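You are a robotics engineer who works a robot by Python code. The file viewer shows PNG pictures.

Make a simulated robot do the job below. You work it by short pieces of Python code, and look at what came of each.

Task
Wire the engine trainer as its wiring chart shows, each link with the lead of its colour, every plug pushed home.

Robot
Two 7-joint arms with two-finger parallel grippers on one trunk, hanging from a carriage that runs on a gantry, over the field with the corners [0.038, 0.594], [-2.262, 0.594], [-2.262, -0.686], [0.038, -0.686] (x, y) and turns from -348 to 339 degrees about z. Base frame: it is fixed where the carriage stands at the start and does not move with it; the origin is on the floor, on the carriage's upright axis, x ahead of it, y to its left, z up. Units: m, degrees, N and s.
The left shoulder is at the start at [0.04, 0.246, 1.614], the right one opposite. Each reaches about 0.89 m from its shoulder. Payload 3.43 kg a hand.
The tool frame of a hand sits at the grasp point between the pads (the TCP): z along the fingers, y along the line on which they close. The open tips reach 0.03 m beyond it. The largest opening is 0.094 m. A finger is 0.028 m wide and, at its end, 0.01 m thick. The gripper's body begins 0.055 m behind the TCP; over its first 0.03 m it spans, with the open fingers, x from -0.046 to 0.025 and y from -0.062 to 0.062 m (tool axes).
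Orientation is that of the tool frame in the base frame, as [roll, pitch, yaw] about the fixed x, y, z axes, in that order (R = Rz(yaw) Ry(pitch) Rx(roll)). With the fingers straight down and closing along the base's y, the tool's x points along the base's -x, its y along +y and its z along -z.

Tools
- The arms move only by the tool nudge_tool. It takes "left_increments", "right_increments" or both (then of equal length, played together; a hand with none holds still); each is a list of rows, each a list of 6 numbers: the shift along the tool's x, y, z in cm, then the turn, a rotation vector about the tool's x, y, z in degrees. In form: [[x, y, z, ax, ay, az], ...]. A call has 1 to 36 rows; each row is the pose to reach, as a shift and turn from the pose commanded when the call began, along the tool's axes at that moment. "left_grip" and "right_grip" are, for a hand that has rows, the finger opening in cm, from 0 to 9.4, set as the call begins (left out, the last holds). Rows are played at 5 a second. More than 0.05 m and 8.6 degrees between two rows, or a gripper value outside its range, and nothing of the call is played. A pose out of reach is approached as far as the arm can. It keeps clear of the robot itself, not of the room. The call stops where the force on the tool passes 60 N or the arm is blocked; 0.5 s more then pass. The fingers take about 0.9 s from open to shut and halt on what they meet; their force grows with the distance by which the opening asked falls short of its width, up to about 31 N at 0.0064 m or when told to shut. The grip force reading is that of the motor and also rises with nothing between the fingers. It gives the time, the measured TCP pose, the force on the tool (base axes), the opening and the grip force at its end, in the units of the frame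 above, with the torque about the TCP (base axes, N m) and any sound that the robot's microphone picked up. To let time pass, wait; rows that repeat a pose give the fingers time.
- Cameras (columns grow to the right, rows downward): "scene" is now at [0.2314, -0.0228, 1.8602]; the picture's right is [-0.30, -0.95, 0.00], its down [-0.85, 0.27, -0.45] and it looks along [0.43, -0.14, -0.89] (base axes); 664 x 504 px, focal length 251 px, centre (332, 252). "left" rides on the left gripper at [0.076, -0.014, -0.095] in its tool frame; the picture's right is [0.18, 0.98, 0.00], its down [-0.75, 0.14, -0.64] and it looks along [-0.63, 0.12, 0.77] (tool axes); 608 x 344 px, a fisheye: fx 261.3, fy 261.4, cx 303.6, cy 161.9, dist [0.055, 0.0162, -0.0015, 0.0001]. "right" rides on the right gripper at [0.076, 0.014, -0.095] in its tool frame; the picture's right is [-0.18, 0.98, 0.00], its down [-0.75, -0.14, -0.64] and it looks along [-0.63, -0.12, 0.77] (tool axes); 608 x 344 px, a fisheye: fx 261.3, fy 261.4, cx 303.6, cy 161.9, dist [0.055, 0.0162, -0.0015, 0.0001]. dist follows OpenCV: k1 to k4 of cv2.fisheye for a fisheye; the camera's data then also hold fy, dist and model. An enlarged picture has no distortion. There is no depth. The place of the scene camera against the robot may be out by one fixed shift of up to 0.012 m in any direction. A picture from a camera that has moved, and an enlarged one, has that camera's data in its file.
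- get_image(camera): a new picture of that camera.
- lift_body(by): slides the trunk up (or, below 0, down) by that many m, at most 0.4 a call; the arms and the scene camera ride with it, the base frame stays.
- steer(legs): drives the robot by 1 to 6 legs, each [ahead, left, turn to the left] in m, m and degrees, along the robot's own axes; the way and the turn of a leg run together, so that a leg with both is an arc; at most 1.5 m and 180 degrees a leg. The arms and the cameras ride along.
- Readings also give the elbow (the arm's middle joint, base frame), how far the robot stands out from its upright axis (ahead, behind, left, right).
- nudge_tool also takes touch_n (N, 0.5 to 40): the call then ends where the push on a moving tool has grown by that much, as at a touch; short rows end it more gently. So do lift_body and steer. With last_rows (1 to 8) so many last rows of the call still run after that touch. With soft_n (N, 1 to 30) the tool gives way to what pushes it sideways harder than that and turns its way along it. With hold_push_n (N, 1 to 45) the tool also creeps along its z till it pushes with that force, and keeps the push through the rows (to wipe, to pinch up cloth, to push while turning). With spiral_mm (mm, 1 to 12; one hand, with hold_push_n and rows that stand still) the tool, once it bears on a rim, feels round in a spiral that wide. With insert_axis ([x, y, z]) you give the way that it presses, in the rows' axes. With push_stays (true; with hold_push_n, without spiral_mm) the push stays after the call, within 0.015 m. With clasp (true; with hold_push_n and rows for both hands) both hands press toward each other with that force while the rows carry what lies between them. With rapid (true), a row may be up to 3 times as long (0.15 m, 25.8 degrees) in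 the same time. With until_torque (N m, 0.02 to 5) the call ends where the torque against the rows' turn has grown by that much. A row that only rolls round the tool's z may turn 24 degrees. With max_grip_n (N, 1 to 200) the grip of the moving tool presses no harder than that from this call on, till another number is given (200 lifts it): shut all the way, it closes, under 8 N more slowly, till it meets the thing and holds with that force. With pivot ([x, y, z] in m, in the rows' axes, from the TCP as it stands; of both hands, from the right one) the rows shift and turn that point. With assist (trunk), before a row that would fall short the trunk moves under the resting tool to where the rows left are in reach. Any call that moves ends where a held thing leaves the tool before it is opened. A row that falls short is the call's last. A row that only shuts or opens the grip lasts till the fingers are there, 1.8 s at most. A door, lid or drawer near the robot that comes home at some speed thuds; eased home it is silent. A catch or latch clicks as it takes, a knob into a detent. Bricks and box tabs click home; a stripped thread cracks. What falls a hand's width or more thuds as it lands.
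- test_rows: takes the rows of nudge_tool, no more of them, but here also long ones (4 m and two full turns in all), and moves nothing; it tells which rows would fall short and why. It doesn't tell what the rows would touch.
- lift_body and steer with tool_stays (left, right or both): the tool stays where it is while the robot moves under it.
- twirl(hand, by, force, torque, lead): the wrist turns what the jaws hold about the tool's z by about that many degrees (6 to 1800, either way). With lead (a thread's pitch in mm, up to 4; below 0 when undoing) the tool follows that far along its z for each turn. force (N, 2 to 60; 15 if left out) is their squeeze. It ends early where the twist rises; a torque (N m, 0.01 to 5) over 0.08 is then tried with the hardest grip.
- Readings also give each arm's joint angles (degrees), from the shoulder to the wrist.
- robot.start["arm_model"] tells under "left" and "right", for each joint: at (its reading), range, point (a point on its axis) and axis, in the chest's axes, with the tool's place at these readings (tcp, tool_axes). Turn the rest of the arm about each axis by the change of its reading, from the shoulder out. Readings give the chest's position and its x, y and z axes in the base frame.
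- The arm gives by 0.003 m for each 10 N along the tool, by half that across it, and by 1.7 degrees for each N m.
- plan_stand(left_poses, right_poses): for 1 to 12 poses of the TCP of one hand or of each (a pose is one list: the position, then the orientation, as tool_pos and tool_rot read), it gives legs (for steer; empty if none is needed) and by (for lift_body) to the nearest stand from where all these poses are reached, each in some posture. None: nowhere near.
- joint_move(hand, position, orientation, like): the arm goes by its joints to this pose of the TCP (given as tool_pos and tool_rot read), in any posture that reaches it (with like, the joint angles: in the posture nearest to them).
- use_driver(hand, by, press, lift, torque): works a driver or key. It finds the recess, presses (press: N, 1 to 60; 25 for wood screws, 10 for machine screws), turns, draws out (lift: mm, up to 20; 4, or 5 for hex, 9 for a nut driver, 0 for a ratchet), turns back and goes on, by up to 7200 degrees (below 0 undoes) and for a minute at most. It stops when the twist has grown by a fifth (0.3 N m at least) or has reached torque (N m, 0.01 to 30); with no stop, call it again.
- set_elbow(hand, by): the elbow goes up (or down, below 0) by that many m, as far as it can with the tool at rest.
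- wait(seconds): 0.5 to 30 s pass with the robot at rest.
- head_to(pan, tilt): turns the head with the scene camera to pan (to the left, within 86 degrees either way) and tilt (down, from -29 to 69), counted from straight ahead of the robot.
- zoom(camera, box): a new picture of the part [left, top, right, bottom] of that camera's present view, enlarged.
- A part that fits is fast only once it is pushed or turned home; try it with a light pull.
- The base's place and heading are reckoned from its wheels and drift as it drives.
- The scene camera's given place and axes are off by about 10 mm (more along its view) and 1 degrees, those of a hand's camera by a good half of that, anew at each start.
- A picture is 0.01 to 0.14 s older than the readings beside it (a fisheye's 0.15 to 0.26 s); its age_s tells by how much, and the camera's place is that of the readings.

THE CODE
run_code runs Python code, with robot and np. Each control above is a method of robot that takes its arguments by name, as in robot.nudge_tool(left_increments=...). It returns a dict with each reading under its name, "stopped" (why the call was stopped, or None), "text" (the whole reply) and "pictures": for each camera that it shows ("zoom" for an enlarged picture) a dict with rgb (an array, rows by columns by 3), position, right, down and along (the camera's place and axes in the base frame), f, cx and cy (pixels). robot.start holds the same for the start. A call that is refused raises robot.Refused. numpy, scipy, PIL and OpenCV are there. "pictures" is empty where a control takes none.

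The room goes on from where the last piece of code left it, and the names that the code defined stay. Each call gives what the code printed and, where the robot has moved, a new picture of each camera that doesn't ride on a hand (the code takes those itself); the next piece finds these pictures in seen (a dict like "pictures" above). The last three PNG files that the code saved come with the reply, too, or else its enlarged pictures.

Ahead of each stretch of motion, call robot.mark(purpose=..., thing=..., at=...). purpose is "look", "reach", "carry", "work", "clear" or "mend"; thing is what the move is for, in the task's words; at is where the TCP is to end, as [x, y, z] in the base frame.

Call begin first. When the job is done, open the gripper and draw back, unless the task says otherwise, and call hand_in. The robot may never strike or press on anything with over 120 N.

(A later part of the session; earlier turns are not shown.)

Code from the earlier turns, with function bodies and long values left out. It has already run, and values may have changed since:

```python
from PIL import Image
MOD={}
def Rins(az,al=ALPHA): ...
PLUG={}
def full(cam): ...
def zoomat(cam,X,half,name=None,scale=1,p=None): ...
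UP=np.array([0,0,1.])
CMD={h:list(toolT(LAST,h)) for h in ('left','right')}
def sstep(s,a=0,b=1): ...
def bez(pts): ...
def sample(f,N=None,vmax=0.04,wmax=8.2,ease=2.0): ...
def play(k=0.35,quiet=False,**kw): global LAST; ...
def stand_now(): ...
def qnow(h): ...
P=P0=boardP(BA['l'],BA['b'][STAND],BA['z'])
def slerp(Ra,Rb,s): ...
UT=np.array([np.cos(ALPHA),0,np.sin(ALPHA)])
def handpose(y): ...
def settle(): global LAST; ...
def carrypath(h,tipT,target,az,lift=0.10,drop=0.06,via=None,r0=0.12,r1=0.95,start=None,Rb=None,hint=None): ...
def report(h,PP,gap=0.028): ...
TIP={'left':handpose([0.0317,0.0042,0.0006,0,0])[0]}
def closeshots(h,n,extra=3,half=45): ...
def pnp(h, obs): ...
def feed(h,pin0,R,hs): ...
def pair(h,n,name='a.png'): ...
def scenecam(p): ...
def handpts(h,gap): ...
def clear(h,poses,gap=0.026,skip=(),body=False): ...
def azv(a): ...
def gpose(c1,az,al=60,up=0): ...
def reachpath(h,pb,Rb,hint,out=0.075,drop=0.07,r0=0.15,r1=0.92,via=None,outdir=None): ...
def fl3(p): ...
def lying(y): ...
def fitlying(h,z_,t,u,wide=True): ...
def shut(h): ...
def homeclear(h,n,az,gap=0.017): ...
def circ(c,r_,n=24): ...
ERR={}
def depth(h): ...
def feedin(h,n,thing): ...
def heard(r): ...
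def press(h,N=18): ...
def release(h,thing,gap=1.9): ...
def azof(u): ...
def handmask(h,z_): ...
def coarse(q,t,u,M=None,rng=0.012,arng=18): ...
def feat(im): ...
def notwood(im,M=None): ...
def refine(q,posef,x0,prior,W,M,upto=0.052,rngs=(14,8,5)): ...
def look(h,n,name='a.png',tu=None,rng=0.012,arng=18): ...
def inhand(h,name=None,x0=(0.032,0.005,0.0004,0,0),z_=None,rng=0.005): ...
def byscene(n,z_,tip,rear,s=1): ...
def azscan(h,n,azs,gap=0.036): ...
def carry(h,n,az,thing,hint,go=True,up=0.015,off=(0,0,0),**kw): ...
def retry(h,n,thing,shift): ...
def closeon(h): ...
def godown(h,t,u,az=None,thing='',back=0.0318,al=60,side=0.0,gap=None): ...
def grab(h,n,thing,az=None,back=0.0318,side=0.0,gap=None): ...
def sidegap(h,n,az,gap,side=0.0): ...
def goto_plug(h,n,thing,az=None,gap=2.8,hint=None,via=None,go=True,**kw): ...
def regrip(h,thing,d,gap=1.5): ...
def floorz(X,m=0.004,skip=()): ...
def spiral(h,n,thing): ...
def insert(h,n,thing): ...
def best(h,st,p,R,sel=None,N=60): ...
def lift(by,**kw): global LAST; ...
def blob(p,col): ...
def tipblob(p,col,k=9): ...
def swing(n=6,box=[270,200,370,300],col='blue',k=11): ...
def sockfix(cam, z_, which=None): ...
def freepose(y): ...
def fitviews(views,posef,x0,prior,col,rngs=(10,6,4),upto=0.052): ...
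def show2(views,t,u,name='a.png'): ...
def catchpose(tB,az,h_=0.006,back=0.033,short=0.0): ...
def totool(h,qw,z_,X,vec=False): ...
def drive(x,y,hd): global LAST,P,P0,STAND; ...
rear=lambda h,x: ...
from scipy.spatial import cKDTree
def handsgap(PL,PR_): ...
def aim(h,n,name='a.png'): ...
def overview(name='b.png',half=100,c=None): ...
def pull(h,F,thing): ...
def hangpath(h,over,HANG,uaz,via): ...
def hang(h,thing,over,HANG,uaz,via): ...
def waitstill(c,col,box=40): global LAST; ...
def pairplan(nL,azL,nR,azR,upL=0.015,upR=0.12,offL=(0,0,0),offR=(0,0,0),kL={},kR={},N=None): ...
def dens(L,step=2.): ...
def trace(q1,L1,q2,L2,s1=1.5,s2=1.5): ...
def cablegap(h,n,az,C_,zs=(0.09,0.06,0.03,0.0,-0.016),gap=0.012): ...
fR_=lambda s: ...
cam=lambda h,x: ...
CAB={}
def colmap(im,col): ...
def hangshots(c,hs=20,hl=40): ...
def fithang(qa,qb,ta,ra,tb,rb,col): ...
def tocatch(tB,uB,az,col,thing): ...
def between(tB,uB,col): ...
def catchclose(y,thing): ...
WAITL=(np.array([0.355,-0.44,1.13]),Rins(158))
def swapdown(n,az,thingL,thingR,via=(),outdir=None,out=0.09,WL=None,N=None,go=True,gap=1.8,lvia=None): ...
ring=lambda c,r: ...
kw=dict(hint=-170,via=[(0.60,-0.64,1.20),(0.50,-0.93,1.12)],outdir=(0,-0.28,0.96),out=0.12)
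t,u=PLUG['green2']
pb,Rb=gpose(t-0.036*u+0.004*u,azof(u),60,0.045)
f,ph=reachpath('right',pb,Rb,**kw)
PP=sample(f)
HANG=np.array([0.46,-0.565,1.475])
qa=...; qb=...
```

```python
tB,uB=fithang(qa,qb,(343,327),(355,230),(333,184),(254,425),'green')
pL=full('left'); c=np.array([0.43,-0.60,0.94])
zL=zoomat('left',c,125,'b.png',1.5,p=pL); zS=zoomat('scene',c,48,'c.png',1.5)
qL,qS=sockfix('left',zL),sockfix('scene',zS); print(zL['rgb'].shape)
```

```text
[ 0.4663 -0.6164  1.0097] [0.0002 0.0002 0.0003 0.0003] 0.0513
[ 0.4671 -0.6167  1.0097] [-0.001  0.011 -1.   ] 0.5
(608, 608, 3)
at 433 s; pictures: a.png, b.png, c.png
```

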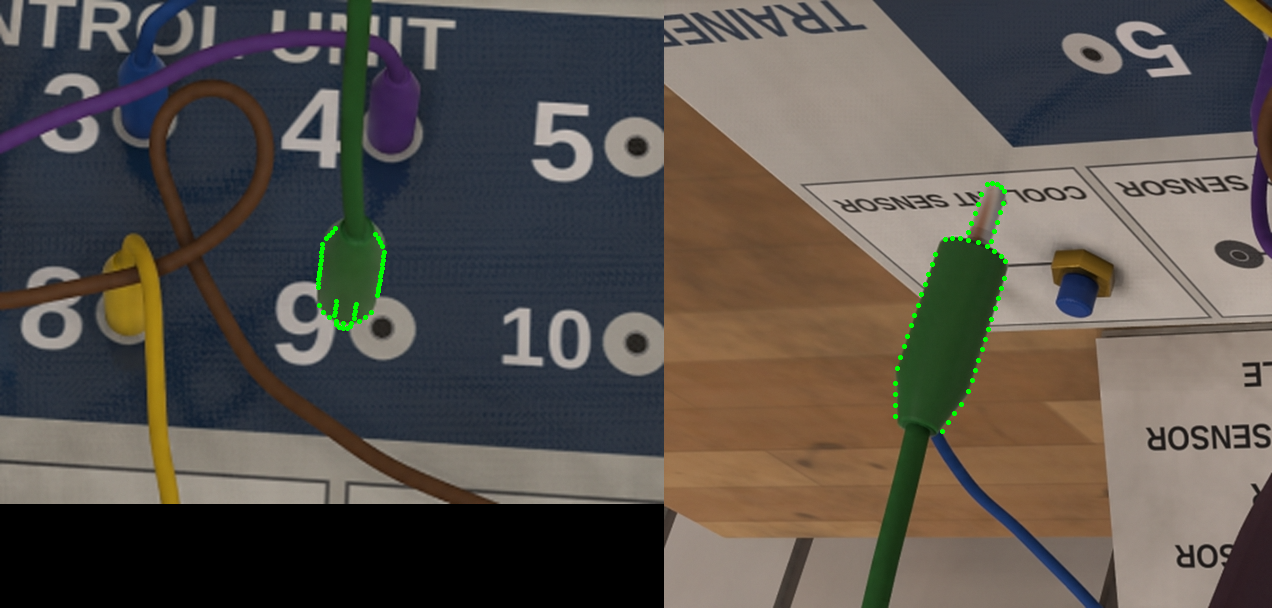

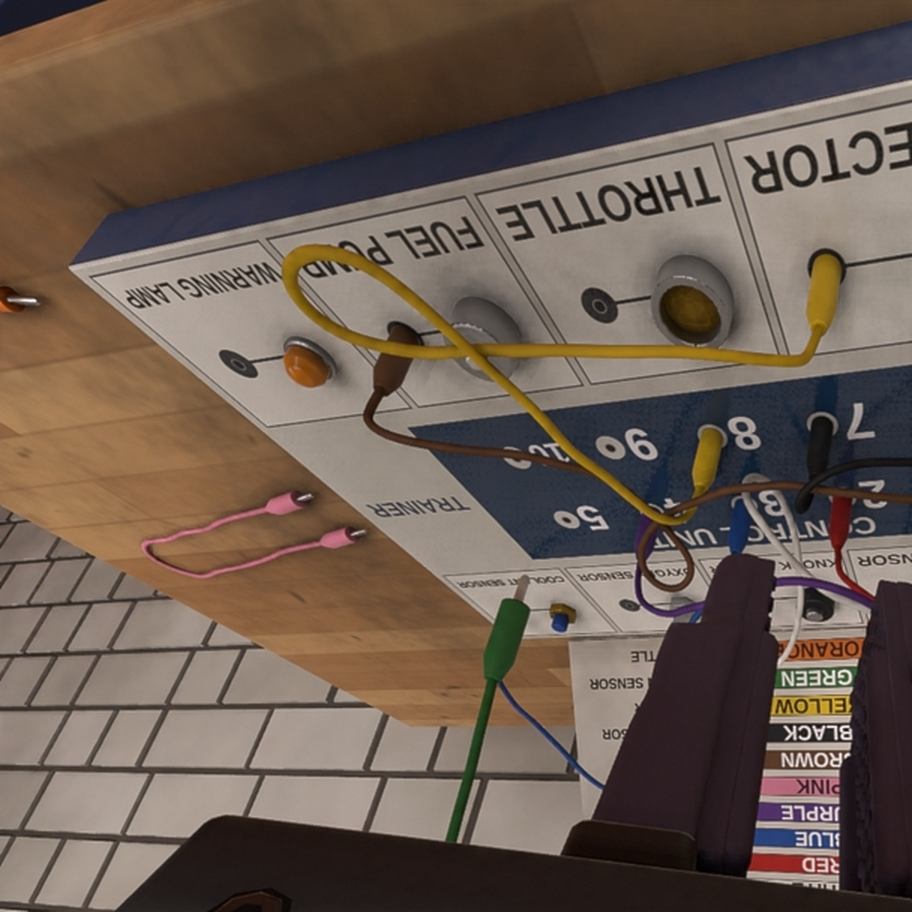

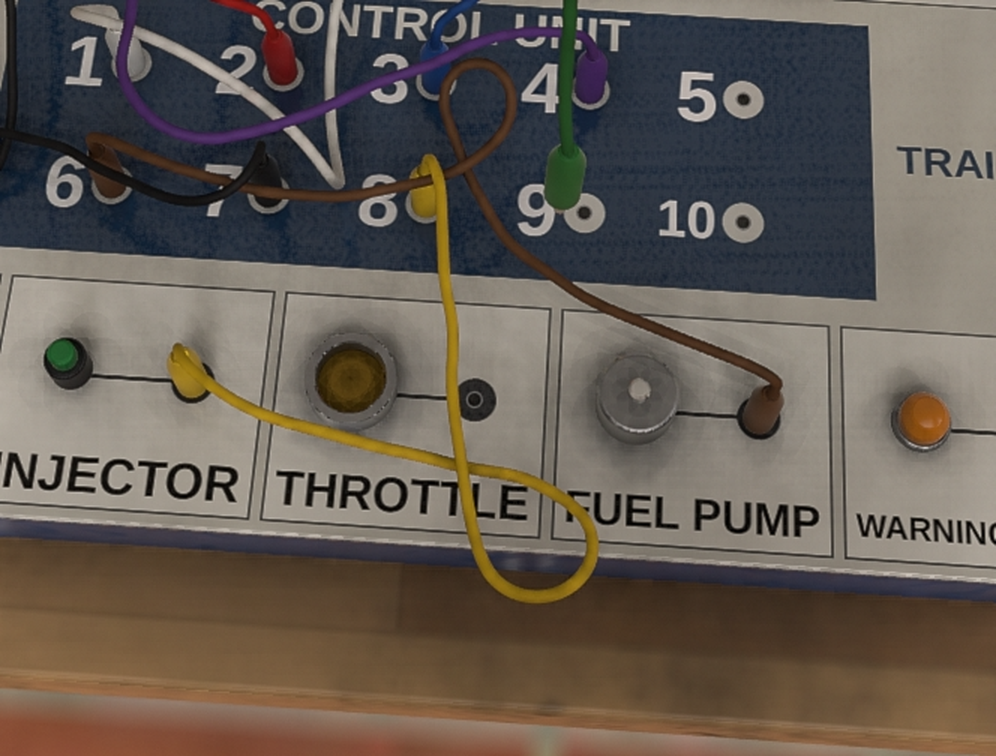

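```python
CAB['yellow']=trace(qL,[(700,490),(692,510),(672,519),(645,505),(590,466),(530,410),(470,350),(420,302),(370,265),(325,251),(297,260),(291,282),(310,313),(350,337),(410,350),(480,351),(600,351),(720,355),(795,360),(812,350),(820,328)],
  qS,[(427,170),(430,160),(438,175),(443,250),(452,330),(453,400),(463,470),(472,530),(492,572),(520,593),(555,595),(582,576),(592,548),(580,515),(545,487),(500,472),(440,460),(350,440),(265,415),(215,388),(185,352),(178,350)])
CAB['brown2']=trace(qL,[(640,505),(600,478),(560,462),(500,452),(420,443),(385,432),(369,418),(378,395)],qS,[(470,180),(495,225),(535,265),(600,303),(680,338),(745,366),(775,384),(768,395)])
for k in('yellow','brown2'): v=CAB[k]; print(k,((v-P['thr'])[::max(1,len(v)//22)]*1e3).round().astype(int).tolist())
for az in (150,165,180,195,205):
    R=Rins(az); print('c9',az,best('left',stand_now(),P['c9']-UP*0.016-R@TIP['left'],R),homeclear('left','c9',az),{k:cablegap('left','c9',az,CAB[k],zs=(0.015,-0.016)) for k in('yellow','brown','brown2')})
for az in (215,235,250,265,280,300):
    R=Rins(az); print('oxy',az,best('right',stand_now(),P['oxy']-UP*0.016-R@TIP['right'],R),homeclear('right','oxy',az))
```

```text
yellow [[76, 23, 36], [61, 17, 66], [39, 14, 75], [19, 10, 81], [0, 7, 85], [-18, 6, 88], [-35, 3, 89], [-49, -1, 89], [-63, -4, 90], [-74, -9, 90], [-81, -19, 91], [-81, -33, 92], [-70, -41, 93], [-58, -38, 91], [-49, -27, 87], [-44, -11, 85], [-42, 5, 85], [-40, 22, 85], [-37, 39, 84], [-33, 56, 82], [-27, 73, 80], [-18, 88, 72], [-4, 102, 57]]
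brown2 [[61, 3, 60], [57, 1, 60], [52, -2, 60], [47, -6, 59], [44, -10, 58], [40, -14, 58], [36, -18, 58], [33, -23, 57], [30, -28, 58], [28, -33, 58], [24, -38, 60], [22, -43, 60], [20, -48, 60], [17, -54, 62], [15, -59, 62], [13, -64, 62], [10, -69, 64], [9, -74, 64], [7, -79, 65], [5, -84, 63], [4, -89, 62], [2, -94, 61], [0, -100, 58], [0, -105, 50], [-2, -104, 43]]
c9 150 ([55, 11, -86, 88, -48, -41, 90], 33) (np.float64(22.7), 'c8 plug') {'yellow': [7, 3], 'brown': [6, 3], 'brown2': [4, 2]}
c9 165 ([47, 8, -78, 88, -50, -56, 97], 30) (np.float64(24.5), 'fuel') {'yellow': [4, 4], 'brown': [6, 0], 'brown2': [4, 0]}
c9 180 ([34, 3, -67, 87, -38, -73, 87], 26) (np.float64(28.2), 'fuel plug') {'yellow': [4, 3], 'brown': [6, 0], 'brown2': [5, 0]}
c9 195 ([31, 0, -70, 86, -14, -83, 78], 22) (np.float64(31.5), 'fuel') {'yellow': [17, 2], 'brown': [7, 4], 'brown2': [7, 4]}
c9 205 ([32, -3, -73, 82, -6, -87, 81], 20) (np.float64(30.4), 'fuel') {'yellow': [23, 10], 'brown': [9, 3], 'brown2': [9, 2]}
oxy 215 ([63, 52, -93, 96, -36, -29, 104], 47) (np.float64(14.5), 'cool')
oxy 235 ([56, 54, -82, 92, -39, -16, 79], 45) (np.float64(7.7), 'cool')
oxy 250 ([67, 53, -96, 87, -36, -2, 69], 47) (np.float64(11.5), 'cool')
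oxy 265 ([64, 51, -89, 78, -44, 7, 50], 39) (np.float64(14.7), 'cool')
oxy 280 ([75, 45, -106, 70, -42, 22, 41], 40) (np.float64(13.9), 'cool')
oxy 300 ([81, 34, -120, 56, -44, 40, 24], 27) (np.float64(7.9), 'cool')
at 433 s; pictures: none, as the robot has not moved
```

```python
y=tocatch(tB,uB,168,'green','green lead, free plug')
```

```text
[[-142.0, -117.0], [-136.0, -107.0], [-127.0, -92.0], [-112.0, -72.0], [-95.0, -52.0], [-76.0, -33.0], [-54.0, -15.0], [-30.0, -3.0], [-10.0, -0.0], [2.0, -0.0], [6.0, 0.0]]
11 (np.float64(0.0322), np.float64(2.51)) clear [217, 213, 206, 195, 175, 162, 149, 134, 118, 118, 118]
[[  96.   30. -101.  136.  -67.  -28.  151.    0.]
 [  91.    6. -104.  117.  -70.  -35.  165.    0.]
 [  90.    4. -103.  110.  -67.  -33.  158.    0.]] maxerr 0.0
in reach True
[203, 199, 194, 190, 191, 196, 201, 201, 199, 197, 196]
t 435.5 stop None left pos [0.4468, -0.6128, 1.0636] F [-0.3, 0.0, -0.1] gap 0.0324 0.1 q [89, 4, -103, 109, -68, -33, 158] chest z 1.3761
  > left joints allow a turn about the tool's z of: [250.0, -20.0]
  off mm [ 0.3 -0.5  1.4] deg 0.36
between pads [34.2  5.8  1. ] 0.44
at 436 s; pictures: scene, a.png
```

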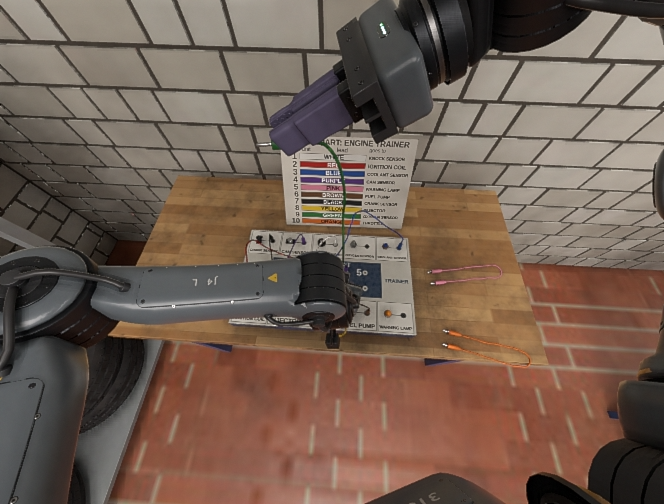

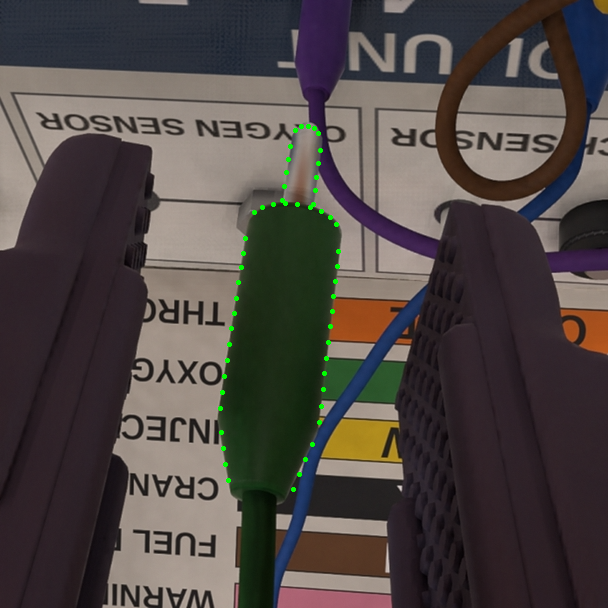

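```python
print(catchclose(y,'green lead, free plug')); print(np.degrees(MOD['left']['lo']).round(),np.degrees(MOD['left']['hi']).round())
PL,PR_,o=pairplan('c9',203,'oxy',258,upR=0.20,kL=dict(lift=0.0,drop=0.15,r0=0.0,r1=0.6),kR=dict(lift=-0.10,drop=0.12,r1=0.95))
H=np.r_[handpts('left',0.012),[TIP['left']-UT*s for s in np.arange(0,0.05,0.005)]]
for k in('yellow','brown','brown2'): T=cKDTree(CAB[k]); print(k,[int(1e3*T.query(H@R.T+p)[0].min()) for p,R in PL])
```

```text
0.0106 31.0 [0.6, 0.0, 0.7]
in hand [34.1  5.8  0.2] score 1.97
True
[ -66.  -23. -147.    2.  -84. -115. -172.] [170. 147. 147. 144.  84. 115. 172.]
roll -30 196 N 28
28 (np.float64(0.0105), np.float64(2.47)) clear [136, 136, 137, 138, 139, 140, 141, 142, 147, 147, 147, 147, 146, 145, 143, 138, 129, 119, 109, 98, 88, 77, 67, 56, 47, 40, 36, 35]
[[ 80.  -1. -93.  98. -82. -38. 170.  28.]
 [ 68.  -8. -88.  79. -82. -52. 170.  45.]
 [ 60. -11. -88.  73. -82. -60. 170.   3.]] maxerr 63.7
in reach False
test: left hand would fall short: row 9, 10, 11, 12, 13, 14, 15, 16, 17, 18, 19, 20, 21, 22, 23, 24, 25 (row 9: joint 5, 7 at its end (1 is at the shoulder); short by 0.003 m and 4.0 degrees; another posture of the arm reaches the last pose; with assist the robot looks for a place from which the rows are in reach)
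28 (np.float64(0.021), np.float64(7.96)) clear [535, 518, 504, 497, 468, 445, 432, 432, 427, 430, 421, 412, 360, 349, 347, 344, 338, 351, 340, 330, 318, 306, 294, 280, 265, 246, 226, 218]
[[ 86.  56. -54. 117. -70.  21. -28.   0.]
 [ 80.  58. -57. 107. -78.  13.  25.   0.]
 [ 69.  57. -61.  96. -74.   1.  68.   0.]] maxerr 0.0
in reach True
rears [383, 366, 349, 335, 322, 311, 300, 291, 282, 274, 266, 259, 253, 248, 243, 241, 243, 246, 250, 253, 257, 260, 263, 265, 265, 261, 251, 246]
hands [187, 171, 157, 145, 136, 127, 121, 115, 110, 107, 104, 103, 104, 106, 108, 108, 109, 111, 115, 120, 125, 130, 136, 142, 147, 146, 143, 141]
both False
yellow [56, 56, 56, 57, 58, 60, 61, 63, 64, 65, 66, 67, 68, 68, 68, 67, 64, 59, 54, 49, 46, 44, 42, 39, 30, 25, 22, 21]
brown [63, 63, 64, 65, 66, 67, 68, 69, 70, 70, 70, 70, 68, 67, 64, 59, 51, 43, 37, 33, 33, 27, 20, 17, 12, 10, 9, 8]
brown2 [62, 63, 63, 64, 65, 66, 67, 68, 69, 69, 70, 70, 70, 70, 69, 66, 60, 53, 48, 43, 35, 27, 21, 18, 12, 9, 8, 7]
at 437 s; pictures: scene, b.png
```

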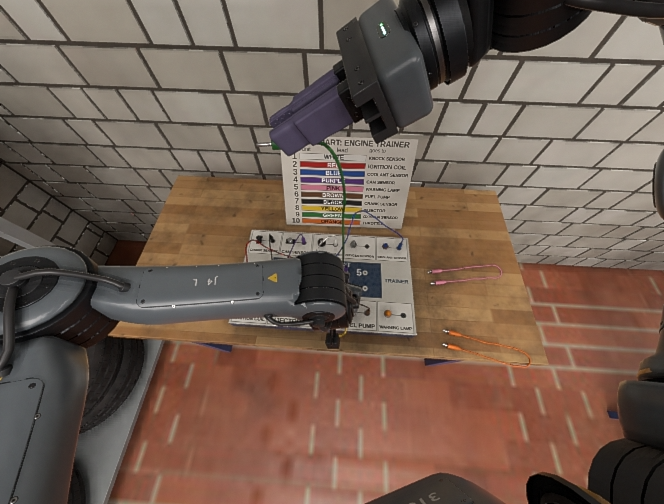

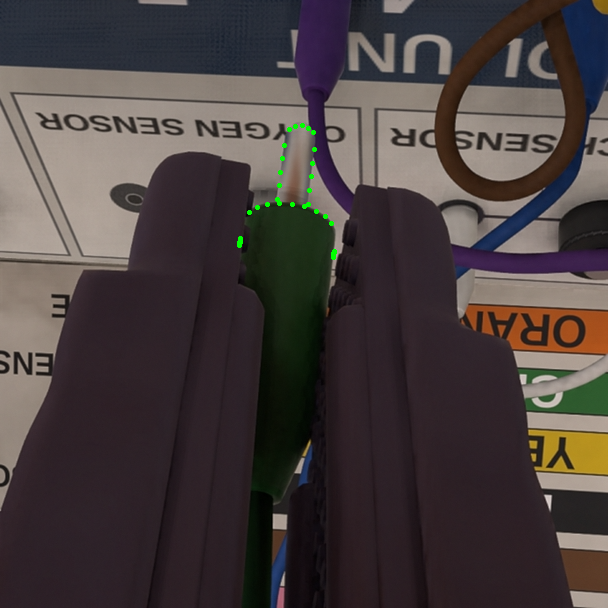

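```python
for az,r0,r1 in((196,0.45,0.95),(192,0.4,0.9)):
    f,ph=carrypath('left',TIP['left'],P['c9']+UP*0.015,az,hint=0,lift=0.0,drop=0.15,r0=r0,r1=r1); PP=sample(f,26,vmax=0.035,ease=4)
    PP+= [(PP[-1][0]-UP*z,PP[-1][1]) for z in (0.015,0.031)]
    print(az); report('left',PP,0.012)
    for k in('yellow','brown','brown2'): T=cKDTree(CAB[k]); print(k,[int(1e3*T.query(H@R.T+p)[0].min()) for p,R in PP[14:]])
```

```text
196
28 (np.float64(0.016), np.float64(1.89)) clear [137, 139, 146, 147, 145, 143, 141, 138, 135, 132, 128, 124, 119, 113, 107, 99, 91, 83, 75, 67, 59, 51, 44, 39, 36, 35, 20, 4]
[[  88.   -3. -102.   99.  -72.  -33.  167.    0.]
 [  69.   -8.  -93.   83.  -82.  -50.  170.    4.]
 [  63.   -8.  -98.   76.  -69.  -54.  162.    0.]] maxerr 4.8
in reach True
yellow [50, 46, 44, 42, 40, 38, 38, 32, 25, 20, 18, 17, 4, 2]
brown [36, 34, 33, 31, 24, 19, 16, 14, 10, 8, 7, 7, 3, 5]
brown2 [47, 44, 37, 31, 25, 21, 19, 14, 9, 9, 7, 6, 2, 4]
192
28 (np.float64(0.016), np.float64(1.84)) clear [137, 139, 141, 147, 146, 144, 143, 140, 137, 134, 130, 125, 120, 113, 106, 98, 90, 82, 74, 67, 59, 51, 44, 39, 36, 35, 20, 4]
[[  88.   -3. -102.   99.  -72.  -33.  168.    0.]
 [  71.   -7.  -94.   85.  -81.  -49.  170.    0.]
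 [  66.   -7. -102.   78.  -66.  -50.  160.    0.]] maxerr 1.5
in reach True
yellow [49, 46, 43, 41, 39, 37, 34, 29, 25, 21, 18, 17, 2, 1]
brown [36, 33, 33, 30, 24, 19, 16, 14, 9, 8, 7, 6, 2, 3]
brown2 [47, 42, 36, 30, 24, 20, 18, 13, 9, 8, 6, 6, 2, 4]
at 437 s; pictures: scene
```

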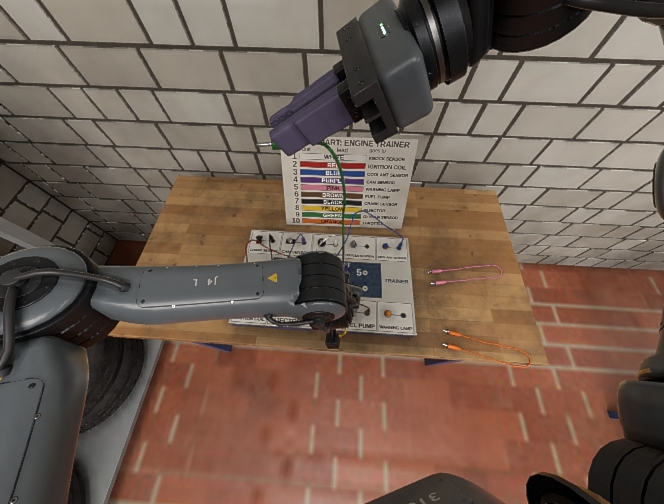

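```python
PL,PR_,o=pairplan('c9',194,'oxy',250,upR=0.20,kL=dict(lift=0.0,drop=0.15,r0=0.45,r1=0.95),kR=dict(lift=-0.10,drop=0.12,r1=0.95))
if o:
    robot.mark(purpose='carry',thing='green lead to socket 9 and oxygen sensor',at=fl3(PL[-1][0]))
    r=play(left=PL,right=PR_); settle(); print(aim('left','c9'))
```

```text
roll -23 202 N 29
29 (np.float64(0.0068), np.float64(1.6)) clear [137, 138, 140, 147, 146, 144, 142, 140, 138, 135, 132, 128, 124, 120, 115, 110, 103, 96, 90, 83, 76, 69, 62, 56, 49, 43, 39, 36, 35]
[[  88.   -2. -102.  100.  -71.  -32.  164.    0.]
 [  71.   -7.  -94.   86.  -82.  -48.  170.    0.]
 [  68.   -8.  -98.   80.  -74.  -50.  166.    0.]] maxerr 0.0
in reach True
29 (np.float64(0.0206), np.float64(7.9)) clear [535, 518, 505, 499, 470, 447, 434, 428, 430, 433, 425, 416, 372, 354, 351, 343, 344, 358, 348, 338, 327, 316, 305, 292, 279, 264, 246, 226, 218]
[[ 86.  56. -54. 118. -70.  20. -27.   0.]
 [ 80.  59. -57. 110. -77.  10.  34.   0.]
 [ 68.  58. -61. 100. -73.  -3.  78.   0.]] maxerr 0.0
in reach True
rears [383, 364, 347, 332, 322, 313, 306, 299, 294, 288, 284, 280, 277, 274, 272, 271, 271, 271, 271, 271, 271, 272, 272, 272, 271, 268, 262, 251, 246]
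hands [186, 169, 153, 139, 128, 120, 113, 108, 105, 102, 100, 99, 100, 101, 104, 108, 113, 119, 125, 132, 135, 138, 141, 145, 149, 150, 149, 146, 144]
both True
t 443.7 stop None left pos [0.4886, -0.6349, 0.9568] F [-0.1, -0.2, 0.3] gap 0.0106 30.9 q [69, -8, -100, 80, -73, -49, 167] chest z 1.3765
  > left joints allow a turn about the tool's z of: [360.0, -170.0]
  > right joints allow a turn about the tool's z of: [90.0, -260.0]
  off mm [ 0.  -1.4 -0.7] deg 0.33
t 443.7 stop None right pos [0.6499, -0.718, 1.1417] F [0.2, -0.7, -0.9] gap 0.0099 30.9 q [75, 60, -70, 101, -69, -1, 79] chest z 1.3765
  > left joints allow a turn about the tool's z of: [360.0, -170.0]
  > right joints allow a turn about the tool's z of: [90.0, -260.0]
  off mm [ 0.8 -0.9  1.5] deg 0.28
in hand [34.   5.8 -0. ] score 1.62
seen ['c5', 'oxy'] pose fix [ 1.4 -0.8 -0.5] [0.01 0.1  0.15] 0.42 tip-socket [ 1.6 -1.7 14.4]
False
at 444 s; pictures: scene, a.png
```

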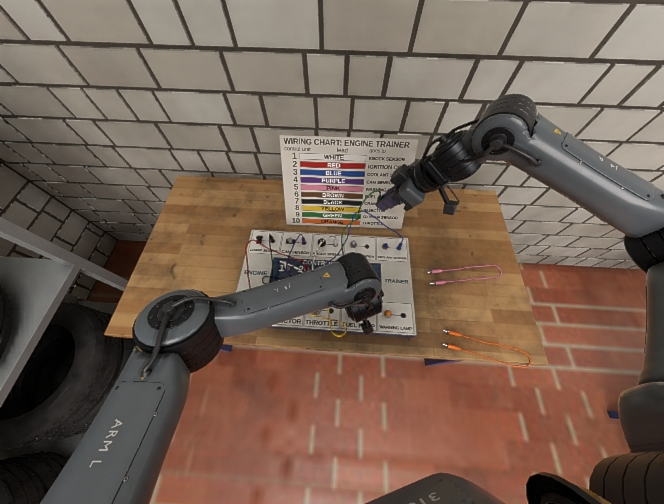

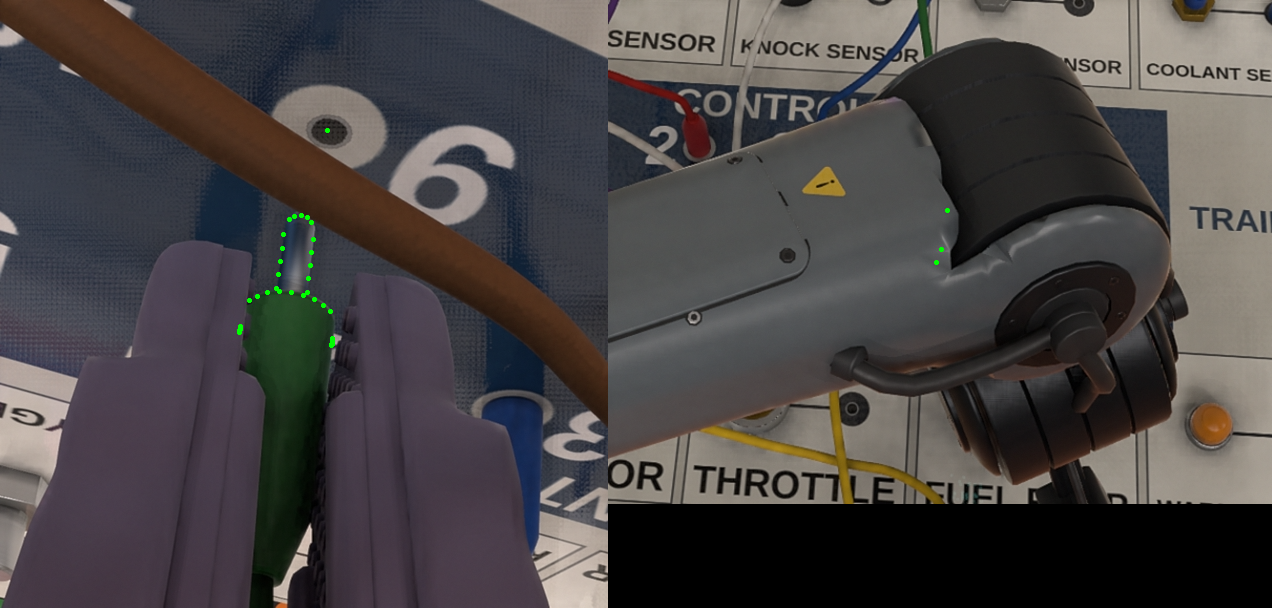

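```python
ERR['left']=ERR['left']+np.array([0,-0.0002,0])
print(insert('left','c9','green plug, socket 9'))
pR=full('right'); Image.fromarray(pR['rgb']).resize((1216,688),Image.LANCZOS).save('b.png')
```

```text
fed 6.2 stop False F [0.7, 0.1, 3.7]
pressed 17.0 F [-3.6, 1.9, 19.9] ['heard: snap'] None
pulled: depth 16.7 F [3.4, -1.5, -5.2] []
True
at 449 s; pictures: scene, a.png, b.png
```

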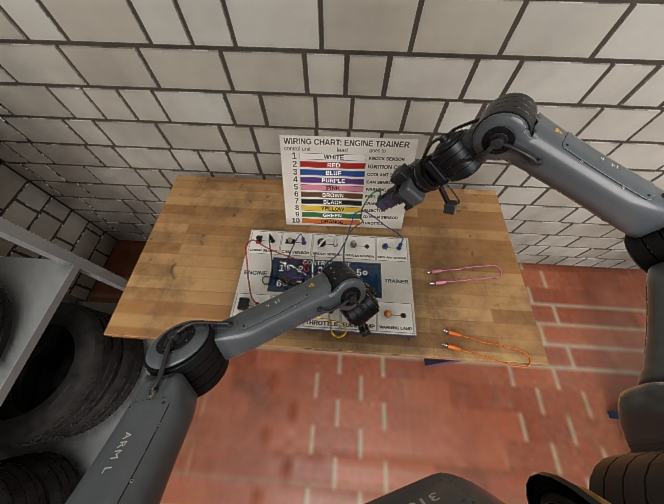

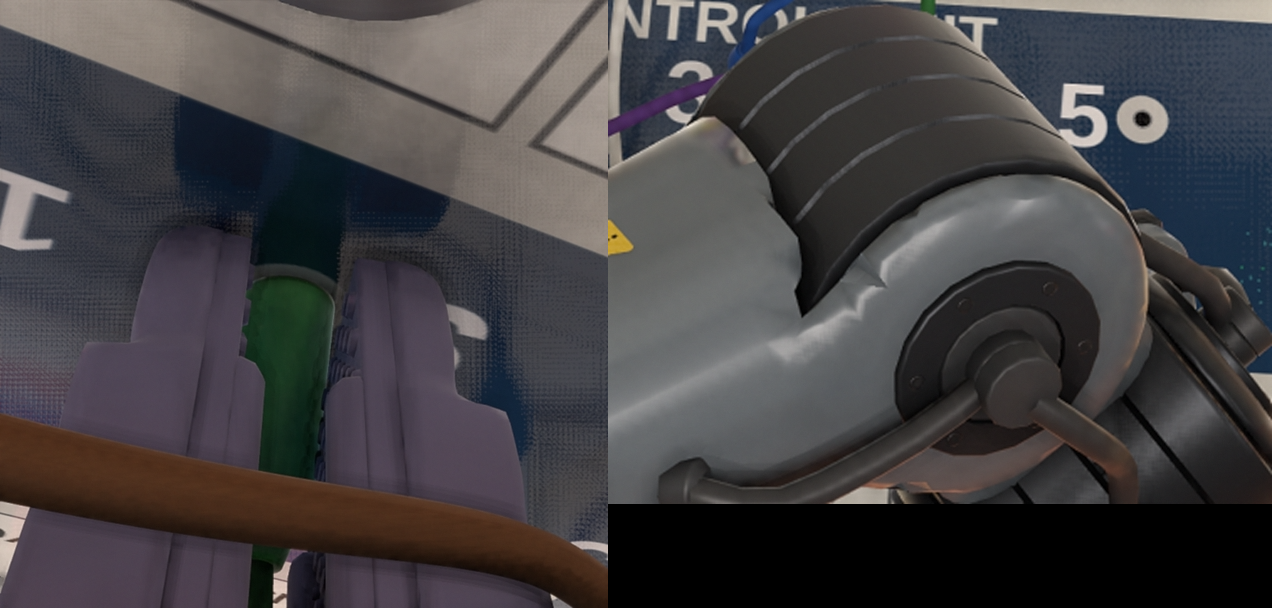

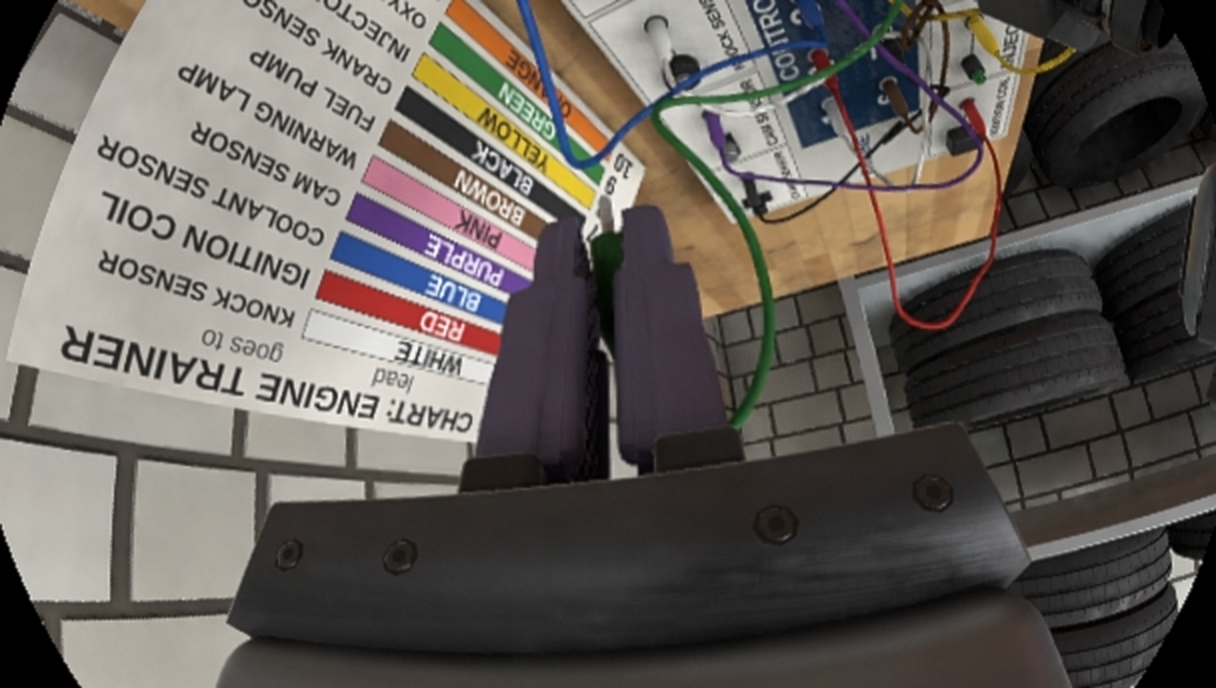

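```python
def swapdown(n,az,thingL,thingR,via=(),outdir=None,out=0.09,WL=None,N=None,go=True,gap=1.8,lvia=None,r0=0.25,r1=1.0):
    WL=WL or WAITL
    fL_,ph=reachpath('left',*WL,0,out=out,drop=0.0,r0=r0,r1=r1,outdir=outdir,via=lvia)
    pa,Ra=CMD['right']; ta=pa+Ra@TIP['right']; tg=P[n]+UP*0.015; Rb=Rins(az)
    B_=bez([ta]+[tg+np.array(v) for v in via]+[tg]); fR_=lambda s:(B_(s)-Rb@TIP['right'],slerp(Ra,Rb,sstep(s,0,0.6)))
    N=N or max(len(sample(fL_)),len(sample(fR_,vmax=0.025,ease=3))); PL,PR_=sample(fL_,N),sample(fR_,N,vmax=0.025,ease=4)
    o=report('left',PL,0.018)&report('right',PR_,0.012); print(handsgap(PL,PR_))
    if not(o and go): return
    release('left',thingL,gap)
    robot.mark(purpose='carry',thing=thingR,at=fl3(PR_[-1][0]))
    r=play(left=PL,right=PR_); settle(); print(aim('right',n)); overview('b.png',80,c=P[n]+[-0.04,0,0.03])
swapdown('oxy',250,'green plug, socket 9','green lead to oxygen sensor',via=[(-0.025,0,0.12),(-0.015,0,0.05)],outdir=(-0.35,-0.08,0.93),out=0.12,r0=0.08,r1=0.7)
```

```text
11 (np.float64(0.0385), np.float64(7.87)) clear [-18, 9, 76, 105, 137, 144, 168, 188, 199, 213, 215]
[[ 77.  -1. -96. 100. -82. -43. 170.   2.]
 [ 81.  31. -86. 130. -75. -30. 140.   0.]
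 [ 82.  47. -83. 139. -73. -24. 133.   0.]] maxerr 3.6
in reach True
11 (np.float64(0.0255), np.float64(0.03)) clear [215, 205, 188, 164, 138, 113, 88, 63, 46, 36, 33]
[[ 69.  61. -72. 102. -62.  -4.  77.   0.]
 [ 60.  57. -76.  94. -50.  -7.  68.   0.]
 [ 58.  55. -78.  89. -47.  -6.  65.   0.]] maxerr 0.0
in reach True
[153, 149, 135, 131, 149, 175, 206, 247, 290, 322, 333]
released 0.0175 [0.1, 0.6, 0.0] []
t 453.1 stop None left pos [0.3537, -0.44, 1.1322] F [0.2, -0.4, 0.2] gap 0.0175 0.1 q [94, 47, -97, 139, -64, -23, 134] chest z 1.3795
  > left joints allow a turn about the tool's z of: [310.0, -30.0]
  > right joints allow a turn about the tool's z of: [120.0, -260.0]
  off mm [-1.3  0.   2.2] deg 0.26
t 453.1 stop None right pos [0.6499, -0.7169, 0.9545] F [0.2, -0.5, 0.5] gap 0.0098 30.6 q [57, 54, -77, 88, -47, -6, 64] chest z 1.3795
  > left joints allow a turn about the tool's z of: [310.0, -30.0]
  > right joints allow a turn about the tool's z of: [120.0, -260.0]
  off mm [ 0.8  0.2 -0.7] deg 0.28
in hand [32.   4.5 -0.2] score 1.54
seen ['oxy', 'c5', 'thr'] pose fix [ 0.3 -0.3 -0.4] [-0.02 -0.07  0.01] 0.17 tip-socket [ 0.3 -0.1 14.1]
True
at 454 s; pictures: scene, a.png, b.png
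```

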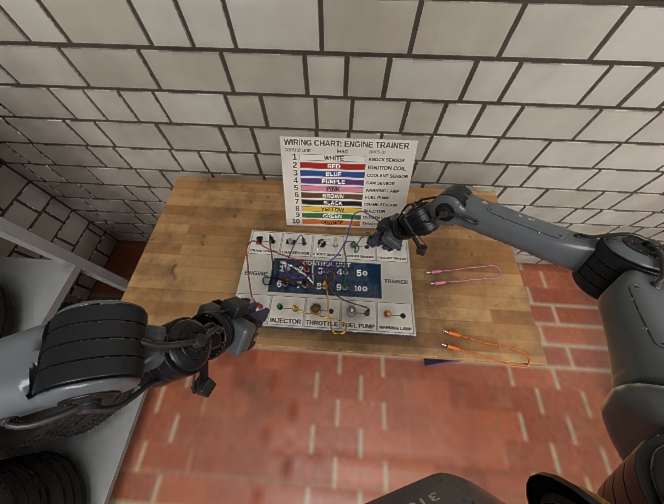

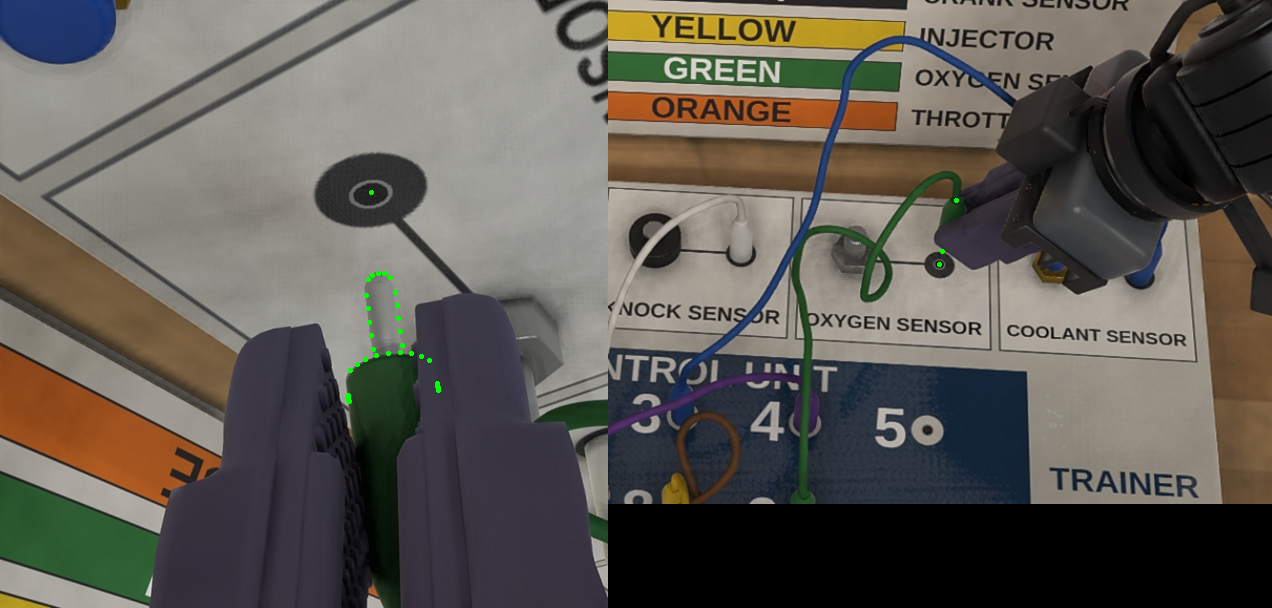

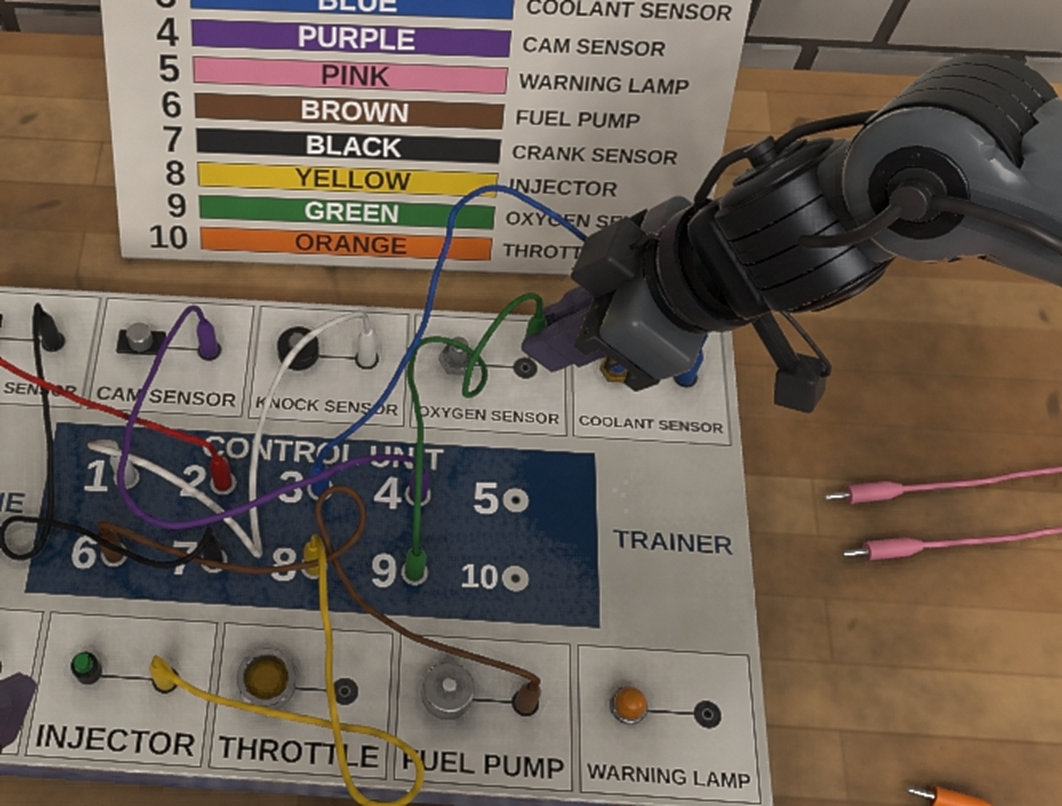

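```python
print(insert('right','oxy','green plug, oxygen sensor socket'))
```

```text
fed 6.3 stop False F [-0.8, 0.5, 3.2]
pressed 17.8 F [-7.3, -1.7, 18.7] ['heard: snap'] None
pulled: depth 17.2 F [0.6, 2.5, -2.4] []
True
at 459 s; pictures: scene, a.png
```

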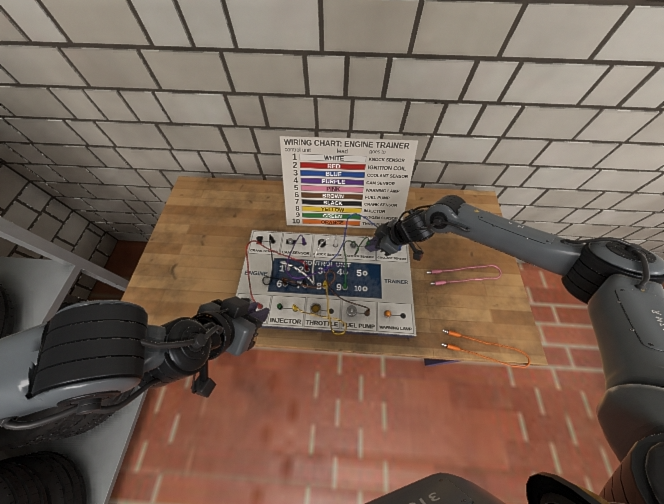

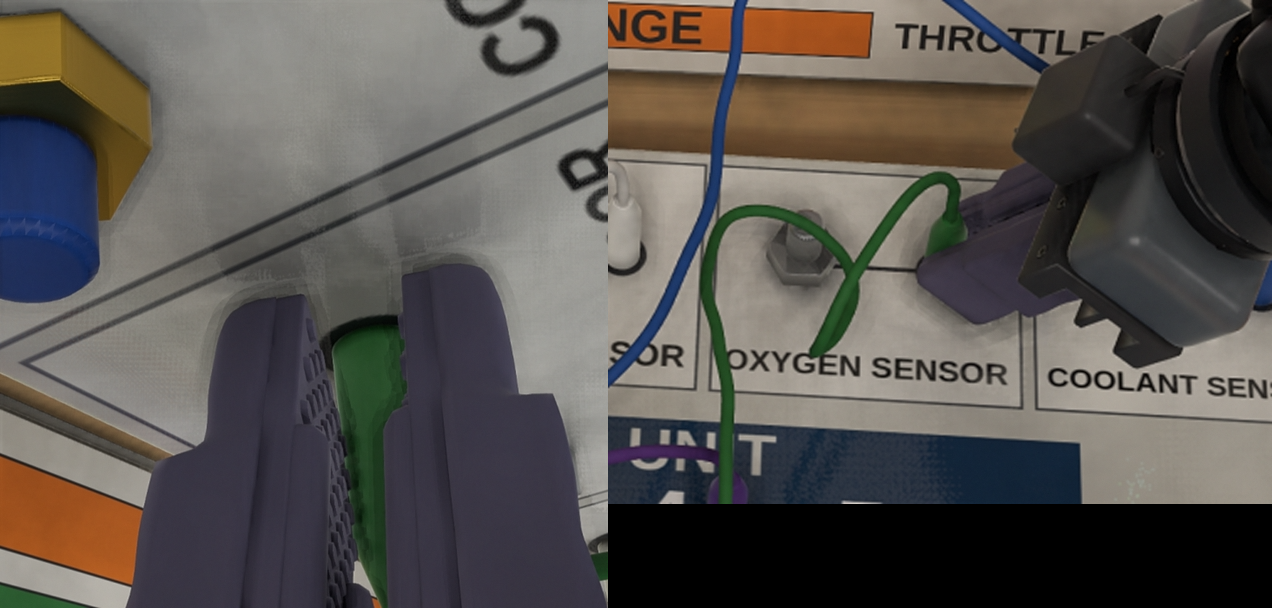

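```python
kw=dict(hint=-170,via=[(0.55,-0.82,1.10),(0.42,-0.96,1.06)],outdir=(-0.2,-0.38,0.9),out=0.10)
t,u=PLUG['orange2']; pb,Rb=gpose(t-0.036*u+0.004*u,azof(u),60,0.045)
f,ph=reachpath('right',pb,Rb,**kw); PP=sample(f)
print([(np.round(x[0]+x[1]@[0,0,0.03],2).tolist(),np.round(cam('right',x),2).tolist()) for x in PP[::2]])
if report('right',PP):
    release('right','green plug, oxygen sensor socket',1.8)
    goto_plug('right','orange2','orange lead',**kw); overview('b.png',110,c=(0.5,-0.75,0.88))
```

```text
[([0.65, -0.71, 0.91], [0.59, -0.82, 0.98]), ([0.64, -0.73, 0.97], [0.58, -0.85, 1.04]), ([0.62, -0.75, 1.0], [0.58, -0.88, 1.07]), ([0.6, -0.77, 1.02], [0.58, -0.91, 1.08]), ([0.58, -0.79, 1.04], [0.58, -0.93, 1.1]), ([0.56, -0.81, 1.04], [0.58, -0.95, 1.11]), ([0.53, -0.84, 1.05], [0.57, -0.96, 1.12]), ([0.51, -0.86, 1.05], [0.56, -0.97, 1.13]), ([0.49, -0.88, 1.04], [0.54, -0.98, 1.13]), ([0.47, -0.9, 1.03], [0.52, -0.99, 1.14]), ([0.45, -0.92, 1.02], [0.49, -1.0, 1.13]), ([0.43, -0.93, 1.0], [0.45, -1.01, 1.12]), ([0.41, -0.95, 0.97], [0.42, -1.02, 1.09]), ([0.4, -0.95, 0.92], [0.4, -1.02, 1.05])]
28 (np.float64(0.0391), np.float64(8.09)) clear [10, 31, 48, 70, 103, 113, 120, 126, 131, 134, 137, 145, 165, 168, 174, 177, 173, 168, 162, 156, 148, 140, 130, 118, 103, 84, 56, 46]
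[[  56.   87.  -76.  119.  -37.    5.   13.    0.]
 [  45.  109.  -92.  125.   -6.   24.  -73.    0.]
 [  34.   92. -116.  102.   30.   37. -135.    0.]] maxerr 0.0
in reach True
released 0.0181 [0.6, 0.1, 0.2] []
roll -185
28 (np.float64(0.0391), np.float64(8.09)) clear [12, 33, 50, 72, 105, 115, 122, 127, 132, 135, 138, 146, 166, 169, 175, 177, 173, 168, 162, 156, 148, 140, 130, 118, 103, 84, 56, 46]
[[  56.   87.  -76.  119.  -37.    5.   13.    0.]
 [  45.  109.  -92.  125.   -7.   24.  -73.    0.]
 [  34.   92. -116.  102.   30.   37. -135.    0.]] maxerr 0.0
in reach True
t 465.4 stop None right pos [0.3941, -0.9764, 0.9207] F [0.1, 0.2, 0.6] gap 0.0277 0.1 q [31, 91, -113, 101, 31, 38, -134] chest z 1.3816
  > right joints allow a turn about the tool's z of: [300.0, -30.0]
  off mm [ 1.1 -0.3 -1.6] deg 0.27
orange2 [ 0.4035 -0.9237  0.855 ] az 78.2 moved [-1.5  2.9  2.3] score 0.79 fit 0.5 25
at 466 s; pictures: scene, a.png, b.png
```

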